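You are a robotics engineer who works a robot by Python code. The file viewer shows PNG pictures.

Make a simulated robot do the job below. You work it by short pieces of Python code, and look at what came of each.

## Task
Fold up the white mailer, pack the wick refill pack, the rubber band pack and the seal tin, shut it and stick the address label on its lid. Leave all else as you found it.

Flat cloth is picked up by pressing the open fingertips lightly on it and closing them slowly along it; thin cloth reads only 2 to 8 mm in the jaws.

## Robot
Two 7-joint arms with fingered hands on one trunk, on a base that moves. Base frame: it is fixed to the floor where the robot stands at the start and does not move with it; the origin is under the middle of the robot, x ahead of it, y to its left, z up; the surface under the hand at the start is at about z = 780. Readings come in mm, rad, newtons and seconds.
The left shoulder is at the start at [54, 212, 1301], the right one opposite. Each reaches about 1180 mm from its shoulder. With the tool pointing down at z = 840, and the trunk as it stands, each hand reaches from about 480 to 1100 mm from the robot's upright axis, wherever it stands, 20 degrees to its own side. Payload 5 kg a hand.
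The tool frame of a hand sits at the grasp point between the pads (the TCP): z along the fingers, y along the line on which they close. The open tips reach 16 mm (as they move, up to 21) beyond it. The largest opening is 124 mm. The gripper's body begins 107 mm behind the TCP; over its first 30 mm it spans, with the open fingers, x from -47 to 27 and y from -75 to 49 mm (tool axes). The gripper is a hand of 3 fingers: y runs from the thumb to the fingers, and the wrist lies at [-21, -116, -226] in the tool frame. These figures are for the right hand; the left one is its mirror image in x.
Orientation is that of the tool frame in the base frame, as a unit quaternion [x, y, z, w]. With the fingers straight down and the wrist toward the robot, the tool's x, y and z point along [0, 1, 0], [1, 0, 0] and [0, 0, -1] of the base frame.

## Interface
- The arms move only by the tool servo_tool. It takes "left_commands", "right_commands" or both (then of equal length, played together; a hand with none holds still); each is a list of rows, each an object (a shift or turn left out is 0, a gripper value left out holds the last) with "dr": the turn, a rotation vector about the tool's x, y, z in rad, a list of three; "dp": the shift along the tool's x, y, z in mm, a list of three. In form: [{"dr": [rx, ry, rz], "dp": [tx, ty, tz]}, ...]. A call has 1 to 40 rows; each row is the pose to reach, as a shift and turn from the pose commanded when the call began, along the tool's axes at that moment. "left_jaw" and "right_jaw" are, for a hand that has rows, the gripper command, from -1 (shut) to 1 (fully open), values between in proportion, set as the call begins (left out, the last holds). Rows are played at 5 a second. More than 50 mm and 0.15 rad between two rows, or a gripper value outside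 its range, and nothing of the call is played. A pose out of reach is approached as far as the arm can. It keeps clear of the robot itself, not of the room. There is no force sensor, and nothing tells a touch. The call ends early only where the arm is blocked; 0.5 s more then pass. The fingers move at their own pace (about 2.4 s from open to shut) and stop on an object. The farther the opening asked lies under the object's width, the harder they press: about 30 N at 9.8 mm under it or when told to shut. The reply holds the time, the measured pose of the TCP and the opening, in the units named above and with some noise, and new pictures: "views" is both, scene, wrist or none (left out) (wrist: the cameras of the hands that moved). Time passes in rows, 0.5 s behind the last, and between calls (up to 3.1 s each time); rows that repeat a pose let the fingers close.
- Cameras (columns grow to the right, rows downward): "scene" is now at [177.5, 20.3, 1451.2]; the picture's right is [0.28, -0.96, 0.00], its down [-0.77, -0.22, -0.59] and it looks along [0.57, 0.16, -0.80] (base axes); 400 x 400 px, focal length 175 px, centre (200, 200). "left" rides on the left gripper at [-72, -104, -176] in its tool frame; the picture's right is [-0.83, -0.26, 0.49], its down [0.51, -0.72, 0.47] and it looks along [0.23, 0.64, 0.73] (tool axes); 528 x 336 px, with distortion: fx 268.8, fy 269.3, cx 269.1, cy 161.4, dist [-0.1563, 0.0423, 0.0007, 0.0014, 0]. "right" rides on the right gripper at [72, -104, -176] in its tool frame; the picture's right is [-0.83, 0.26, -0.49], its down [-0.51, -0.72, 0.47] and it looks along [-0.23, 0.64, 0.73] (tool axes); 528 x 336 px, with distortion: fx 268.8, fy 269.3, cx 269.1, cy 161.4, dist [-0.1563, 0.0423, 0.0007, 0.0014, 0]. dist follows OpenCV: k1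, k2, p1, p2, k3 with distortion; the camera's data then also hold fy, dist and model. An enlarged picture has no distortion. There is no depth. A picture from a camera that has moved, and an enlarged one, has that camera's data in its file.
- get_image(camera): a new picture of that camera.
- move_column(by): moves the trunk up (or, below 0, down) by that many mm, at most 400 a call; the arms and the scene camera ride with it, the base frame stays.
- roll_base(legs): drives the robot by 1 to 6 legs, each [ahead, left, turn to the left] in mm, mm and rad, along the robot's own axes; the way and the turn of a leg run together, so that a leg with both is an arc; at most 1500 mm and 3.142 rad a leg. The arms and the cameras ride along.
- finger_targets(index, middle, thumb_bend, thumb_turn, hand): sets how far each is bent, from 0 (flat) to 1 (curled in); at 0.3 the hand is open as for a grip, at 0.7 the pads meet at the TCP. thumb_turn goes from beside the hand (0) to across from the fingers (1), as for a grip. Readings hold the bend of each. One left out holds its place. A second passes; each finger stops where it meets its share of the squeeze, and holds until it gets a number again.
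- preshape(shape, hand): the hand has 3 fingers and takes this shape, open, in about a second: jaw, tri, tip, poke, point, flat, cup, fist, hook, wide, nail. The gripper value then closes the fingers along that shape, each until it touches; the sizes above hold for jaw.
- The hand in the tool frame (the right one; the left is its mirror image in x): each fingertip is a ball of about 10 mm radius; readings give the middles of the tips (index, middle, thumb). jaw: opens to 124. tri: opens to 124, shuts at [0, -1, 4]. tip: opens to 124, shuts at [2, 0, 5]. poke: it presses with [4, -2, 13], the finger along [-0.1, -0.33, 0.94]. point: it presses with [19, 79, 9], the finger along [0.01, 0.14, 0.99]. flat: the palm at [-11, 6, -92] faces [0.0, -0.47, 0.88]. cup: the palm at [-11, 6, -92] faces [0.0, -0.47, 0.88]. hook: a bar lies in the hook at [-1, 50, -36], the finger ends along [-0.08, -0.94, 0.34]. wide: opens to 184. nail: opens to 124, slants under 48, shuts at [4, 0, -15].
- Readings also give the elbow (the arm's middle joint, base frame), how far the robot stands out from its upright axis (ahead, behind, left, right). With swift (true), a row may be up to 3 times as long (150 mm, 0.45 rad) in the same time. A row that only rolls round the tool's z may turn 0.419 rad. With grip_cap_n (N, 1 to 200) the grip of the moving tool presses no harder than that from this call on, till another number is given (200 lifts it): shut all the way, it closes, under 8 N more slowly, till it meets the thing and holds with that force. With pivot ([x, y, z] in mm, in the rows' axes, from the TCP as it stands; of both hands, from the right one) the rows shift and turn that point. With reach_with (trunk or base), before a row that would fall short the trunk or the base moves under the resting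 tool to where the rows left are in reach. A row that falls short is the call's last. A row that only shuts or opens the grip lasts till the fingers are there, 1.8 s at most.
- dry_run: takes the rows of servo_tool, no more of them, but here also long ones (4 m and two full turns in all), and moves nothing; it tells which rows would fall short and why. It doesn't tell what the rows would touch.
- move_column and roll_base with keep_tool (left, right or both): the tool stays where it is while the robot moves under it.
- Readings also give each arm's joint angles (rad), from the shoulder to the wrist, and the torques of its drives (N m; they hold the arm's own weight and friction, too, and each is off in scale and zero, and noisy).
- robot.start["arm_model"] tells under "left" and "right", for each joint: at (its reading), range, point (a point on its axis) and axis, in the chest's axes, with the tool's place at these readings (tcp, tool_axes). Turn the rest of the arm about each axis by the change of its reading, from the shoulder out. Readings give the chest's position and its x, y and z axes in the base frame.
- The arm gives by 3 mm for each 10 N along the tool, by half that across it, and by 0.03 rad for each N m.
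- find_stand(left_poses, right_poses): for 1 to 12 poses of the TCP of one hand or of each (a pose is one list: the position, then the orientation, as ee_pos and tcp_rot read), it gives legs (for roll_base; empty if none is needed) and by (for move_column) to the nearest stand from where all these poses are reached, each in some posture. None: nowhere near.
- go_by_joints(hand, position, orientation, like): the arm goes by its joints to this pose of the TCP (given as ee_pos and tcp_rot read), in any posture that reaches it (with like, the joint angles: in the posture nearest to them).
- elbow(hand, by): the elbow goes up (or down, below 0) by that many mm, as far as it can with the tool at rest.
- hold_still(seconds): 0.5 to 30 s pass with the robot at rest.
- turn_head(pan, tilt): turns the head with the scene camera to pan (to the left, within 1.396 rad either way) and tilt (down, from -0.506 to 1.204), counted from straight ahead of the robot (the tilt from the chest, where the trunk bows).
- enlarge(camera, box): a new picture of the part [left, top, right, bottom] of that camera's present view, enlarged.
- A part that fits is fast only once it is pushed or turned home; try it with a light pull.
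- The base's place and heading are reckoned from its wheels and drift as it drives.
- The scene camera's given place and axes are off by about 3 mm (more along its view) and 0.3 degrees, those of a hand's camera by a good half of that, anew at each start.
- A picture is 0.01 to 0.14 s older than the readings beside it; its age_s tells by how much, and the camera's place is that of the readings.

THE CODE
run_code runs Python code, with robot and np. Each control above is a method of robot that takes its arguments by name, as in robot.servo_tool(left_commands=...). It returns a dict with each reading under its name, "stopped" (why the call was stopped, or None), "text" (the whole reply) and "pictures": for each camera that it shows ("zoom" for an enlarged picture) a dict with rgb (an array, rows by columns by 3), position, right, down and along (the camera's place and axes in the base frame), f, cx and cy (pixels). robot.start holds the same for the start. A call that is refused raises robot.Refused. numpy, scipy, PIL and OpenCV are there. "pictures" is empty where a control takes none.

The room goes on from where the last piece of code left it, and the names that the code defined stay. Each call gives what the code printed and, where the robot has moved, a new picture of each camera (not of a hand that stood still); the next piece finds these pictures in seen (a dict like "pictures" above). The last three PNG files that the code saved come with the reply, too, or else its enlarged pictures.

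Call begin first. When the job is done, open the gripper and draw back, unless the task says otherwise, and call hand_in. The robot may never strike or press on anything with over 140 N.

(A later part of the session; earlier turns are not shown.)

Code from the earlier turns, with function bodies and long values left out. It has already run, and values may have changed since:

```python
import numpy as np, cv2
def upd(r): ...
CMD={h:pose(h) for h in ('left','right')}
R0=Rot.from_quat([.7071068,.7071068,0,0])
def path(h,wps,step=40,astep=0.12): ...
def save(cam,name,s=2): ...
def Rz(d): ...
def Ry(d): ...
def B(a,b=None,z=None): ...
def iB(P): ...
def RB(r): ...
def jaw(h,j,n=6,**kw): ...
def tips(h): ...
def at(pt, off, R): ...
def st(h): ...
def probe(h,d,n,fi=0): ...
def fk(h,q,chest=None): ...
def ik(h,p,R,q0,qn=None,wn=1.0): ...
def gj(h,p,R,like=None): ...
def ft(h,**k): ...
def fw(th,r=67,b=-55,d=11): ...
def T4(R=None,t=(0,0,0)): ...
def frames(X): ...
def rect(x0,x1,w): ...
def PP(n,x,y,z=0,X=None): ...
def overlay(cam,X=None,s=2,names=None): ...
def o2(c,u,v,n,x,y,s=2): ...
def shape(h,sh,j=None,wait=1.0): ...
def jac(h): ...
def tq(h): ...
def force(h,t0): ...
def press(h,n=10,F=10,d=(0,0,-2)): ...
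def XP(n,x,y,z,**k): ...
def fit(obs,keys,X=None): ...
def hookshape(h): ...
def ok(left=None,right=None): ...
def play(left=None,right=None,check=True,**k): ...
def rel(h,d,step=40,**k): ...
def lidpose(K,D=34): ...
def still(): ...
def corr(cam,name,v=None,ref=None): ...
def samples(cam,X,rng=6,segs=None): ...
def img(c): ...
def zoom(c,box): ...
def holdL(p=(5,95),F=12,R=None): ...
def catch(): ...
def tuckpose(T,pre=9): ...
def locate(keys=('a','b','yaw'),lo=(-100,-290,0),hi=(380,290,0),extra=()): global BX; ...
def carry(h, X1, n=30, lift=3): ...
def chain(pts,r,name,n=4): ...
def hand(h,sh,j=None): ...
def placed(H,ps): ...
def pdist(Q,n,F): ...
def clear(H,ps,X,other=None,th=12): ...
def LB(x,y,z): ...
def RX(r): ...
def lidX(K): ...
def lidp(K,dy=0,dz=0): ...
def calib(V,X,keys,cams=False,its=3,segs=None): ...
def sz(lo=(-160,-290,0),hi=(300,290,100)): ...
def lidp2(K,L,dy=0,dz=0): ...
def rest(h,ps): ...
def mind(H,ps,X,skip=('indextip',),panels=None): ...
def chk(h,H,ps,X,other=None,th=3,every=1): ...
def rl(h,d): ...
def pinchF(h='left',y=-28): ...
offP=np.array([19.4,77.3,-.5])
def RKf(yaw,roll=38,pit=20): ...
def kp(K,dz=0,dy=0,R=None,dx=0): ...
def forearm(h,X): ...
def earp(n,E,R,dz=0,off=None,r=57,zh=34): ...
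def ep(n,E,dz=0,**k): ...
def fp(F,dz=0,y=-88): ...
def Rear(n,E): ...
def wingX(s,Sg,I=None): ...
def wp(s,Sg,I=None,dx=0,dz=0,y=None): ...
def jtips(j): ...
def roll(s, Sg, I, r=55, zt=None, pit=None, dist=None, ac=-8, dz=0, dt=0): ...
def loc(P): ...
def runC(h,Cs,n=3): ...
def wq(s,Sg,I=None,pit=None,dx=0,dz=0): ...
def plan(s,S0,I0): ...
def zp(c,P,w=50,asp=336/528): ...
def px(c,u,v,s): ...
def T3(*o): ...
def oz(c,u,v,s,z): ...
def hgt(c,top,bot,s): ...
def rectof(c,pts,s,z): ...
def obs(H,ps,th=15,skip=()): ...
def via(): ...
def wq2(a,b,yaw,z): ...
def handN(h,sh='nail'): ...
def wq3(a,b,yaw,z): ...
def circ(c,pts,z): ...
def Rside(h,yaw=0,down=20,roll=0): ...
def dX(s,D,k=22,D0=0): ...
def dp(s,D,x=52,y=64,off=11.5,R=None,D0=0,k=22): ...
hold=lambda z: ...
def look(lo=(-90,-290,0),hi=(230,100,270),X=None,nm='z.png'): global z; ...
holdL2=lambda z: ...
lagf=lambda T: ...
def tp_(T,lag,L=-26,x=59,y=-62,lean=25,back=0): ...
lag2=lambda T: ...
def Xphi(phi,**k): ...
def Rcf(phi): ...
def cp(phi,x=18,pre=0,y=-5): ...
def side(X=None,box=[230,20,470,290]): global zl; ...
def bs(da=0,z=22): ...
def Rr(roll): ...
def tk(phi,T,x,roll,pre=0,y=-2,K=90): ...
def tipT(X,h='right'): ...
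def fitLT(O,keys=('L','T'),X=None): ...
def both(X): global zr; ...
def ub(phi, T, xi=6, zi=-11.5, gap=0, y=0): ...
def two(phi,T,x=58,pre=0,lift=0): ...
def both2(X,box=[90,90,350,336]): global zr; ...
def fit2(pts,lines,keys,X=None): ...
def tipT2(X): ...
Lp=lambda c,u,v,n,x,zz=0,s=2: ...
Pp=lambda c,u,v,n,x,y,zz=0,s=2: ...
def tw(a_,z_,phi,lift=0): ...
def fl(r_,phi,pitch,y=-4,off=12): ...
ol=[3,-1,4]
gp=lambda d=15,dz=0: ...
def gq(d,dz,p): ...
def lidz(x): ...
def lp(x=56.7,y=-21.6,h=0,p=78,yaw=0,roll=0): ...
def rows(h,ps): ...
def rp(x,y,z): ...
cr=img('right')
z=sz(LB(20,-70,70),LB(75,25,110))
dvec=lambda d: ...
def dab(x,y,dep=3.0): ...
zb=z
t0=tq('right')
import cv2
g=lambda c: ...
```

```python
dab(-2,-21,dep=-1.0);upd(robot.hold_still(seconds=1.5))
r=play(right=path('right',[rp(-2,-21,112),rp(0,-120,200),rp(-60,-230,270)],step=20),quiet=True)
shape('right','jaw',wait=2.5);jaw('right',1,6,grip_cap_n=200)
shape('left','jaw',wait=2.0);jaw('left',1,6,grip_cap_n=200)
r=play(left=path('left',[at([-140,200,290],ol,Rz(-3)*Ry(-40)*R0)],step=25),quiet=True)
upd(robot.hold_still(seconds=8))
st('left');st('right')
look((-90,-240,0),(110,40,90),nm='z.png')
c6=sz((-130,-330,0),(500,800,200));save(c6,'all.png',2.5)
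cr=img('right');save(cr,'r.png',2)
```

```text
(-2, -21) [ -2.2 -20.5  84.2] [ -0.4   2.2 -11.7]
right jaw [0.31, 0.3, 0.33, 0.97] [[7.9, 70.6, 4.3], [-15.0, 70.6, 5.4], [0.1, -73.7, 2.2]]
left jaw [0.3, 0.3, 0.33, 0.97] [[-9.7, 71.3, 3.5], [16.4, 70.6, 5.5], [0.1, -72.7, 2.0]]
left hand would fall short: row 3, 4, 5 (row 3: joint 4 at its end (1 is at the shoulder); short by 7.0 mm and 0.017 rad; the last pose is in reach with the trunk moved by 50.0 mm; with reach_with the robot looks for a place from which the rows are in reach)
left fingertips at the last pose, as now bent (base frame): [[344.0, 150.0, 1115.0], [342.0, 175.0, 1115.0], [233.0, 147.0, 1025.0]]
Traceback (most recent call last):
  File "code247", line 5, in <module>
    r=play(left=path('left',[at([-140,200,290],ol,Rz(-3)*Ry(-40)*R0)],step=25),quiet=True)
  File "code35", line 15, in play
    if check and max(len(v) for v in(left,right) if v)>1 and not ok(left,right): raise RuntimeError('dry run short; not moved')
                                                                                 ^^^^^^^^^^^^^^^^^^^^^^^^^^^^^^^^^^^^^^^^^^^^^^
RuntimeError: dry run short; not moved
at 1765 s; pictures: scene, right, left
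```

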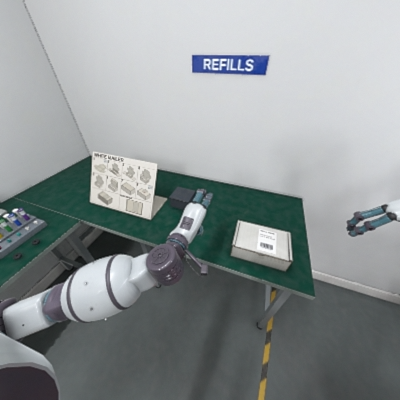

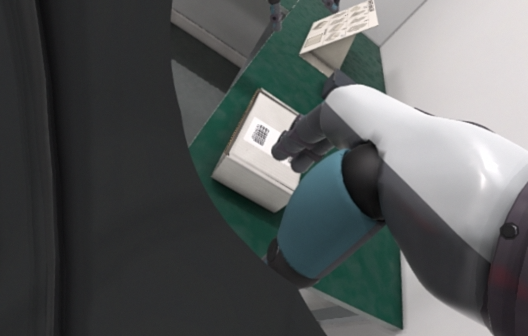

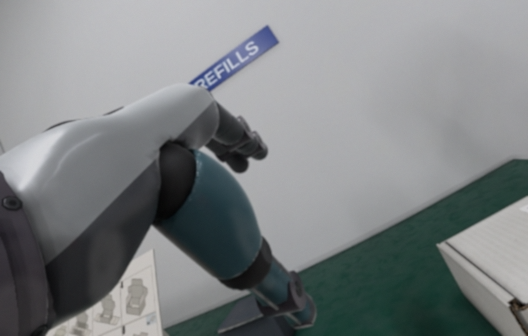

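```python
r=play(right=path('right',[(B(LB(-80,-300,280)),RB(RX(Rz(35)*Ry(-15)*R0)))],step=20,astep=0.08),quiet=True)
upd(robot.hold_still(seconds=8))
st('left');st('right')
look((-90,-240,0),(110,40,90),nm='z.png')
c6=sz((-130,-330,0),(500,800,200));save(c6,'all.png',2.5)
cr=img('right');save(cr,'r.png',2)
```

```text
left bend [0.3, 0.3, 0.33, 0.97] tips(tool) [[-9.7, 71.3, 3.5], [16.4, 70.6, 5.5], [0.1, -72.7, 2.0]] 
  tips(work) [[-21.6, 134.5, 289.0], [-18.9, 160.5, 287.3], [-104.7, 149.0, 171.9]] q [0.531, 0.805, -0.717, 2.342, 2.423, 0.988, -1.834]
right bend [0.31, 0.3, 0.33, 0.97] tips(tool) [[7.9, 70.6, 4.3], [-15.0, 70.6, 5.4], [0.1, -73.7, 2.2]] 
  tips(work) [[-29.0, -352.8, 295.1], [-16.3, -371.9, 294.2], [-142.1, -435.7, 260.0]] q [0.56, 1.525, -0.307, 2.063, 1.593, -0.599, -0.147]
at 1778 s; pictures: scene, right, z.png, all.png, r.png
```

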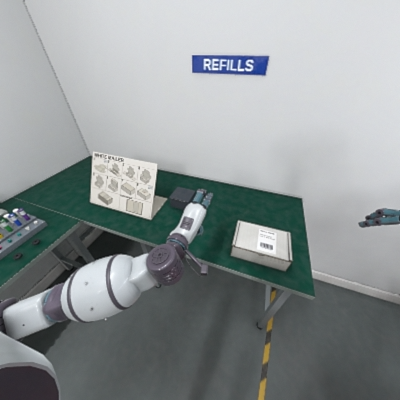

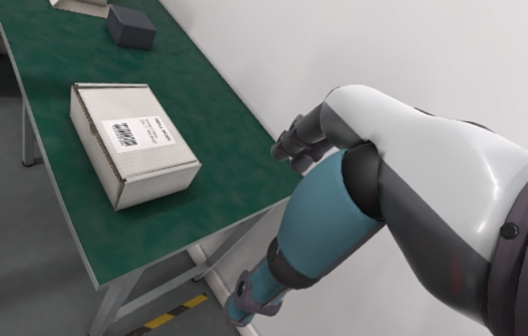

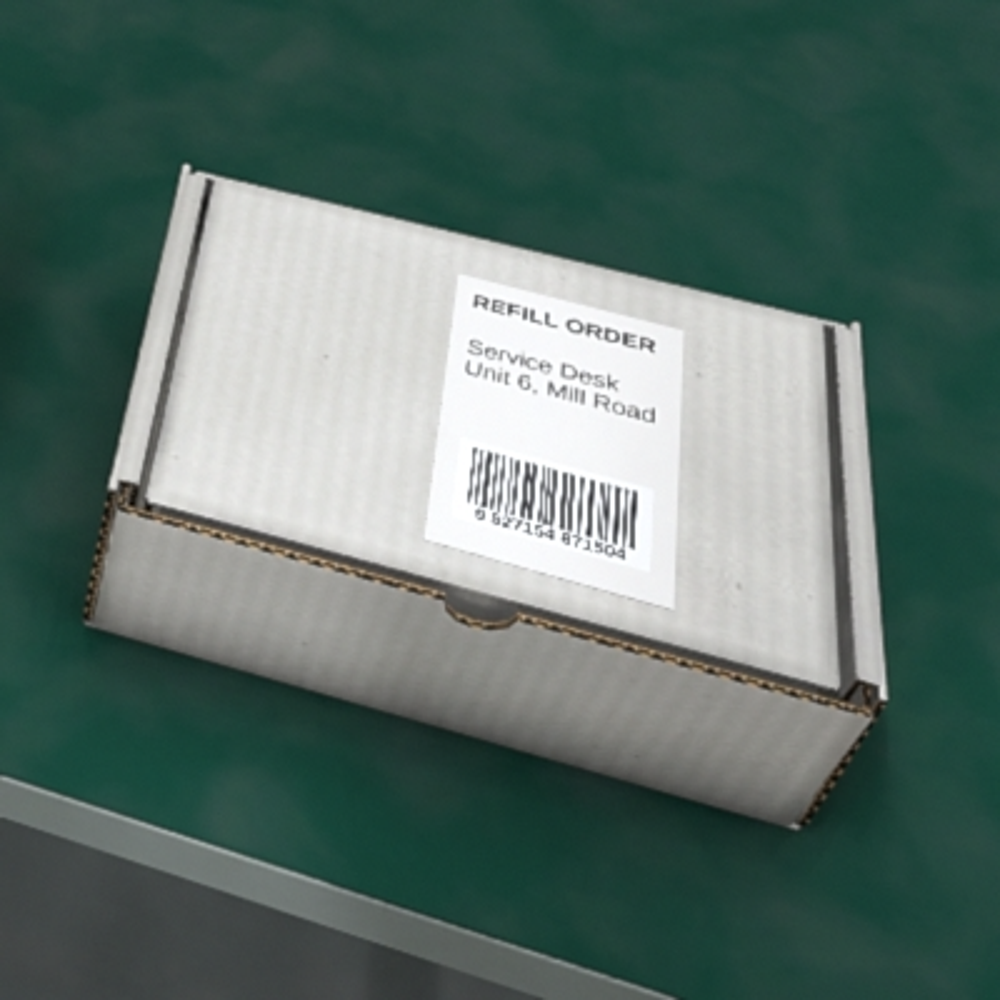

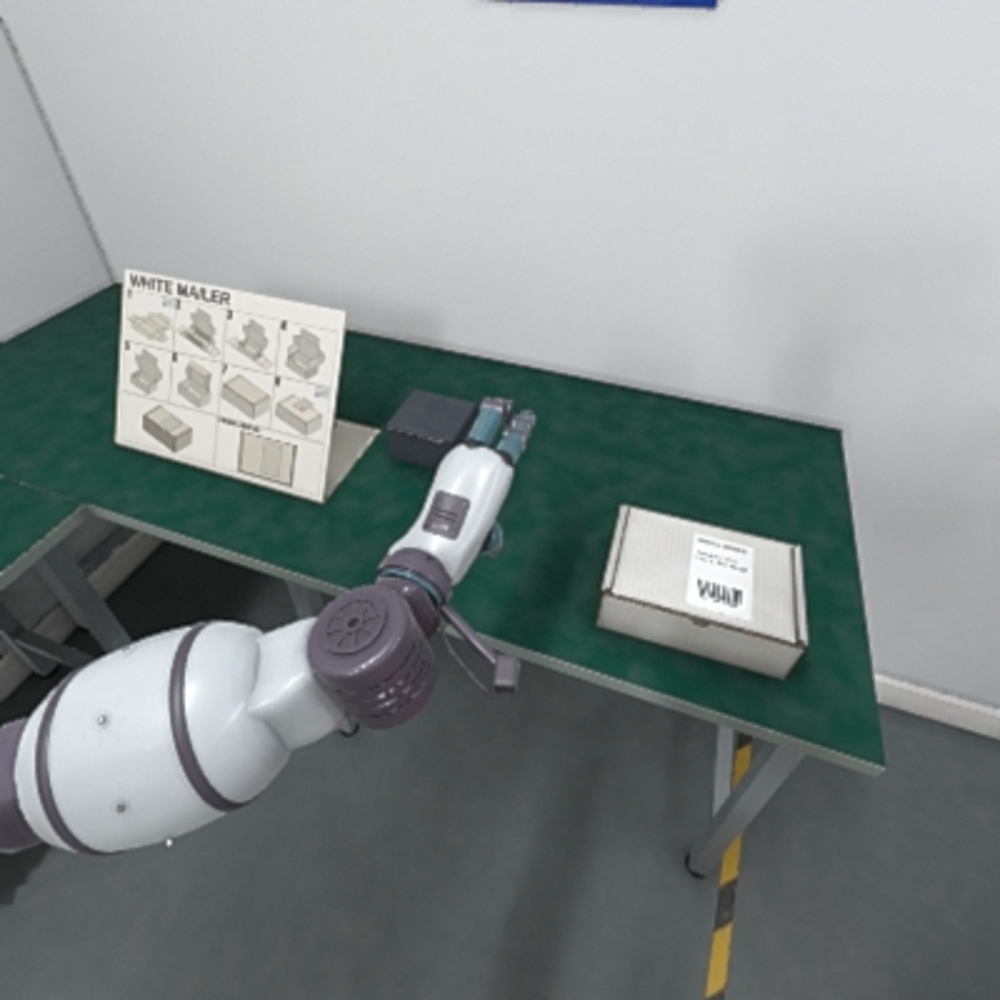

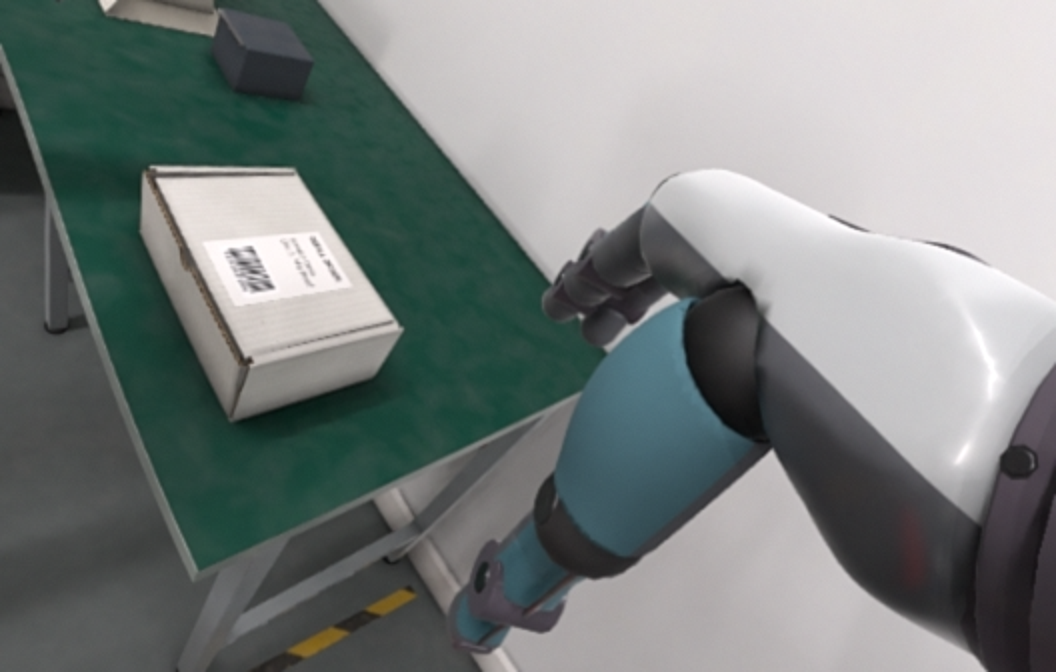

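Request:
hand_in()

```text
Handed in.
```

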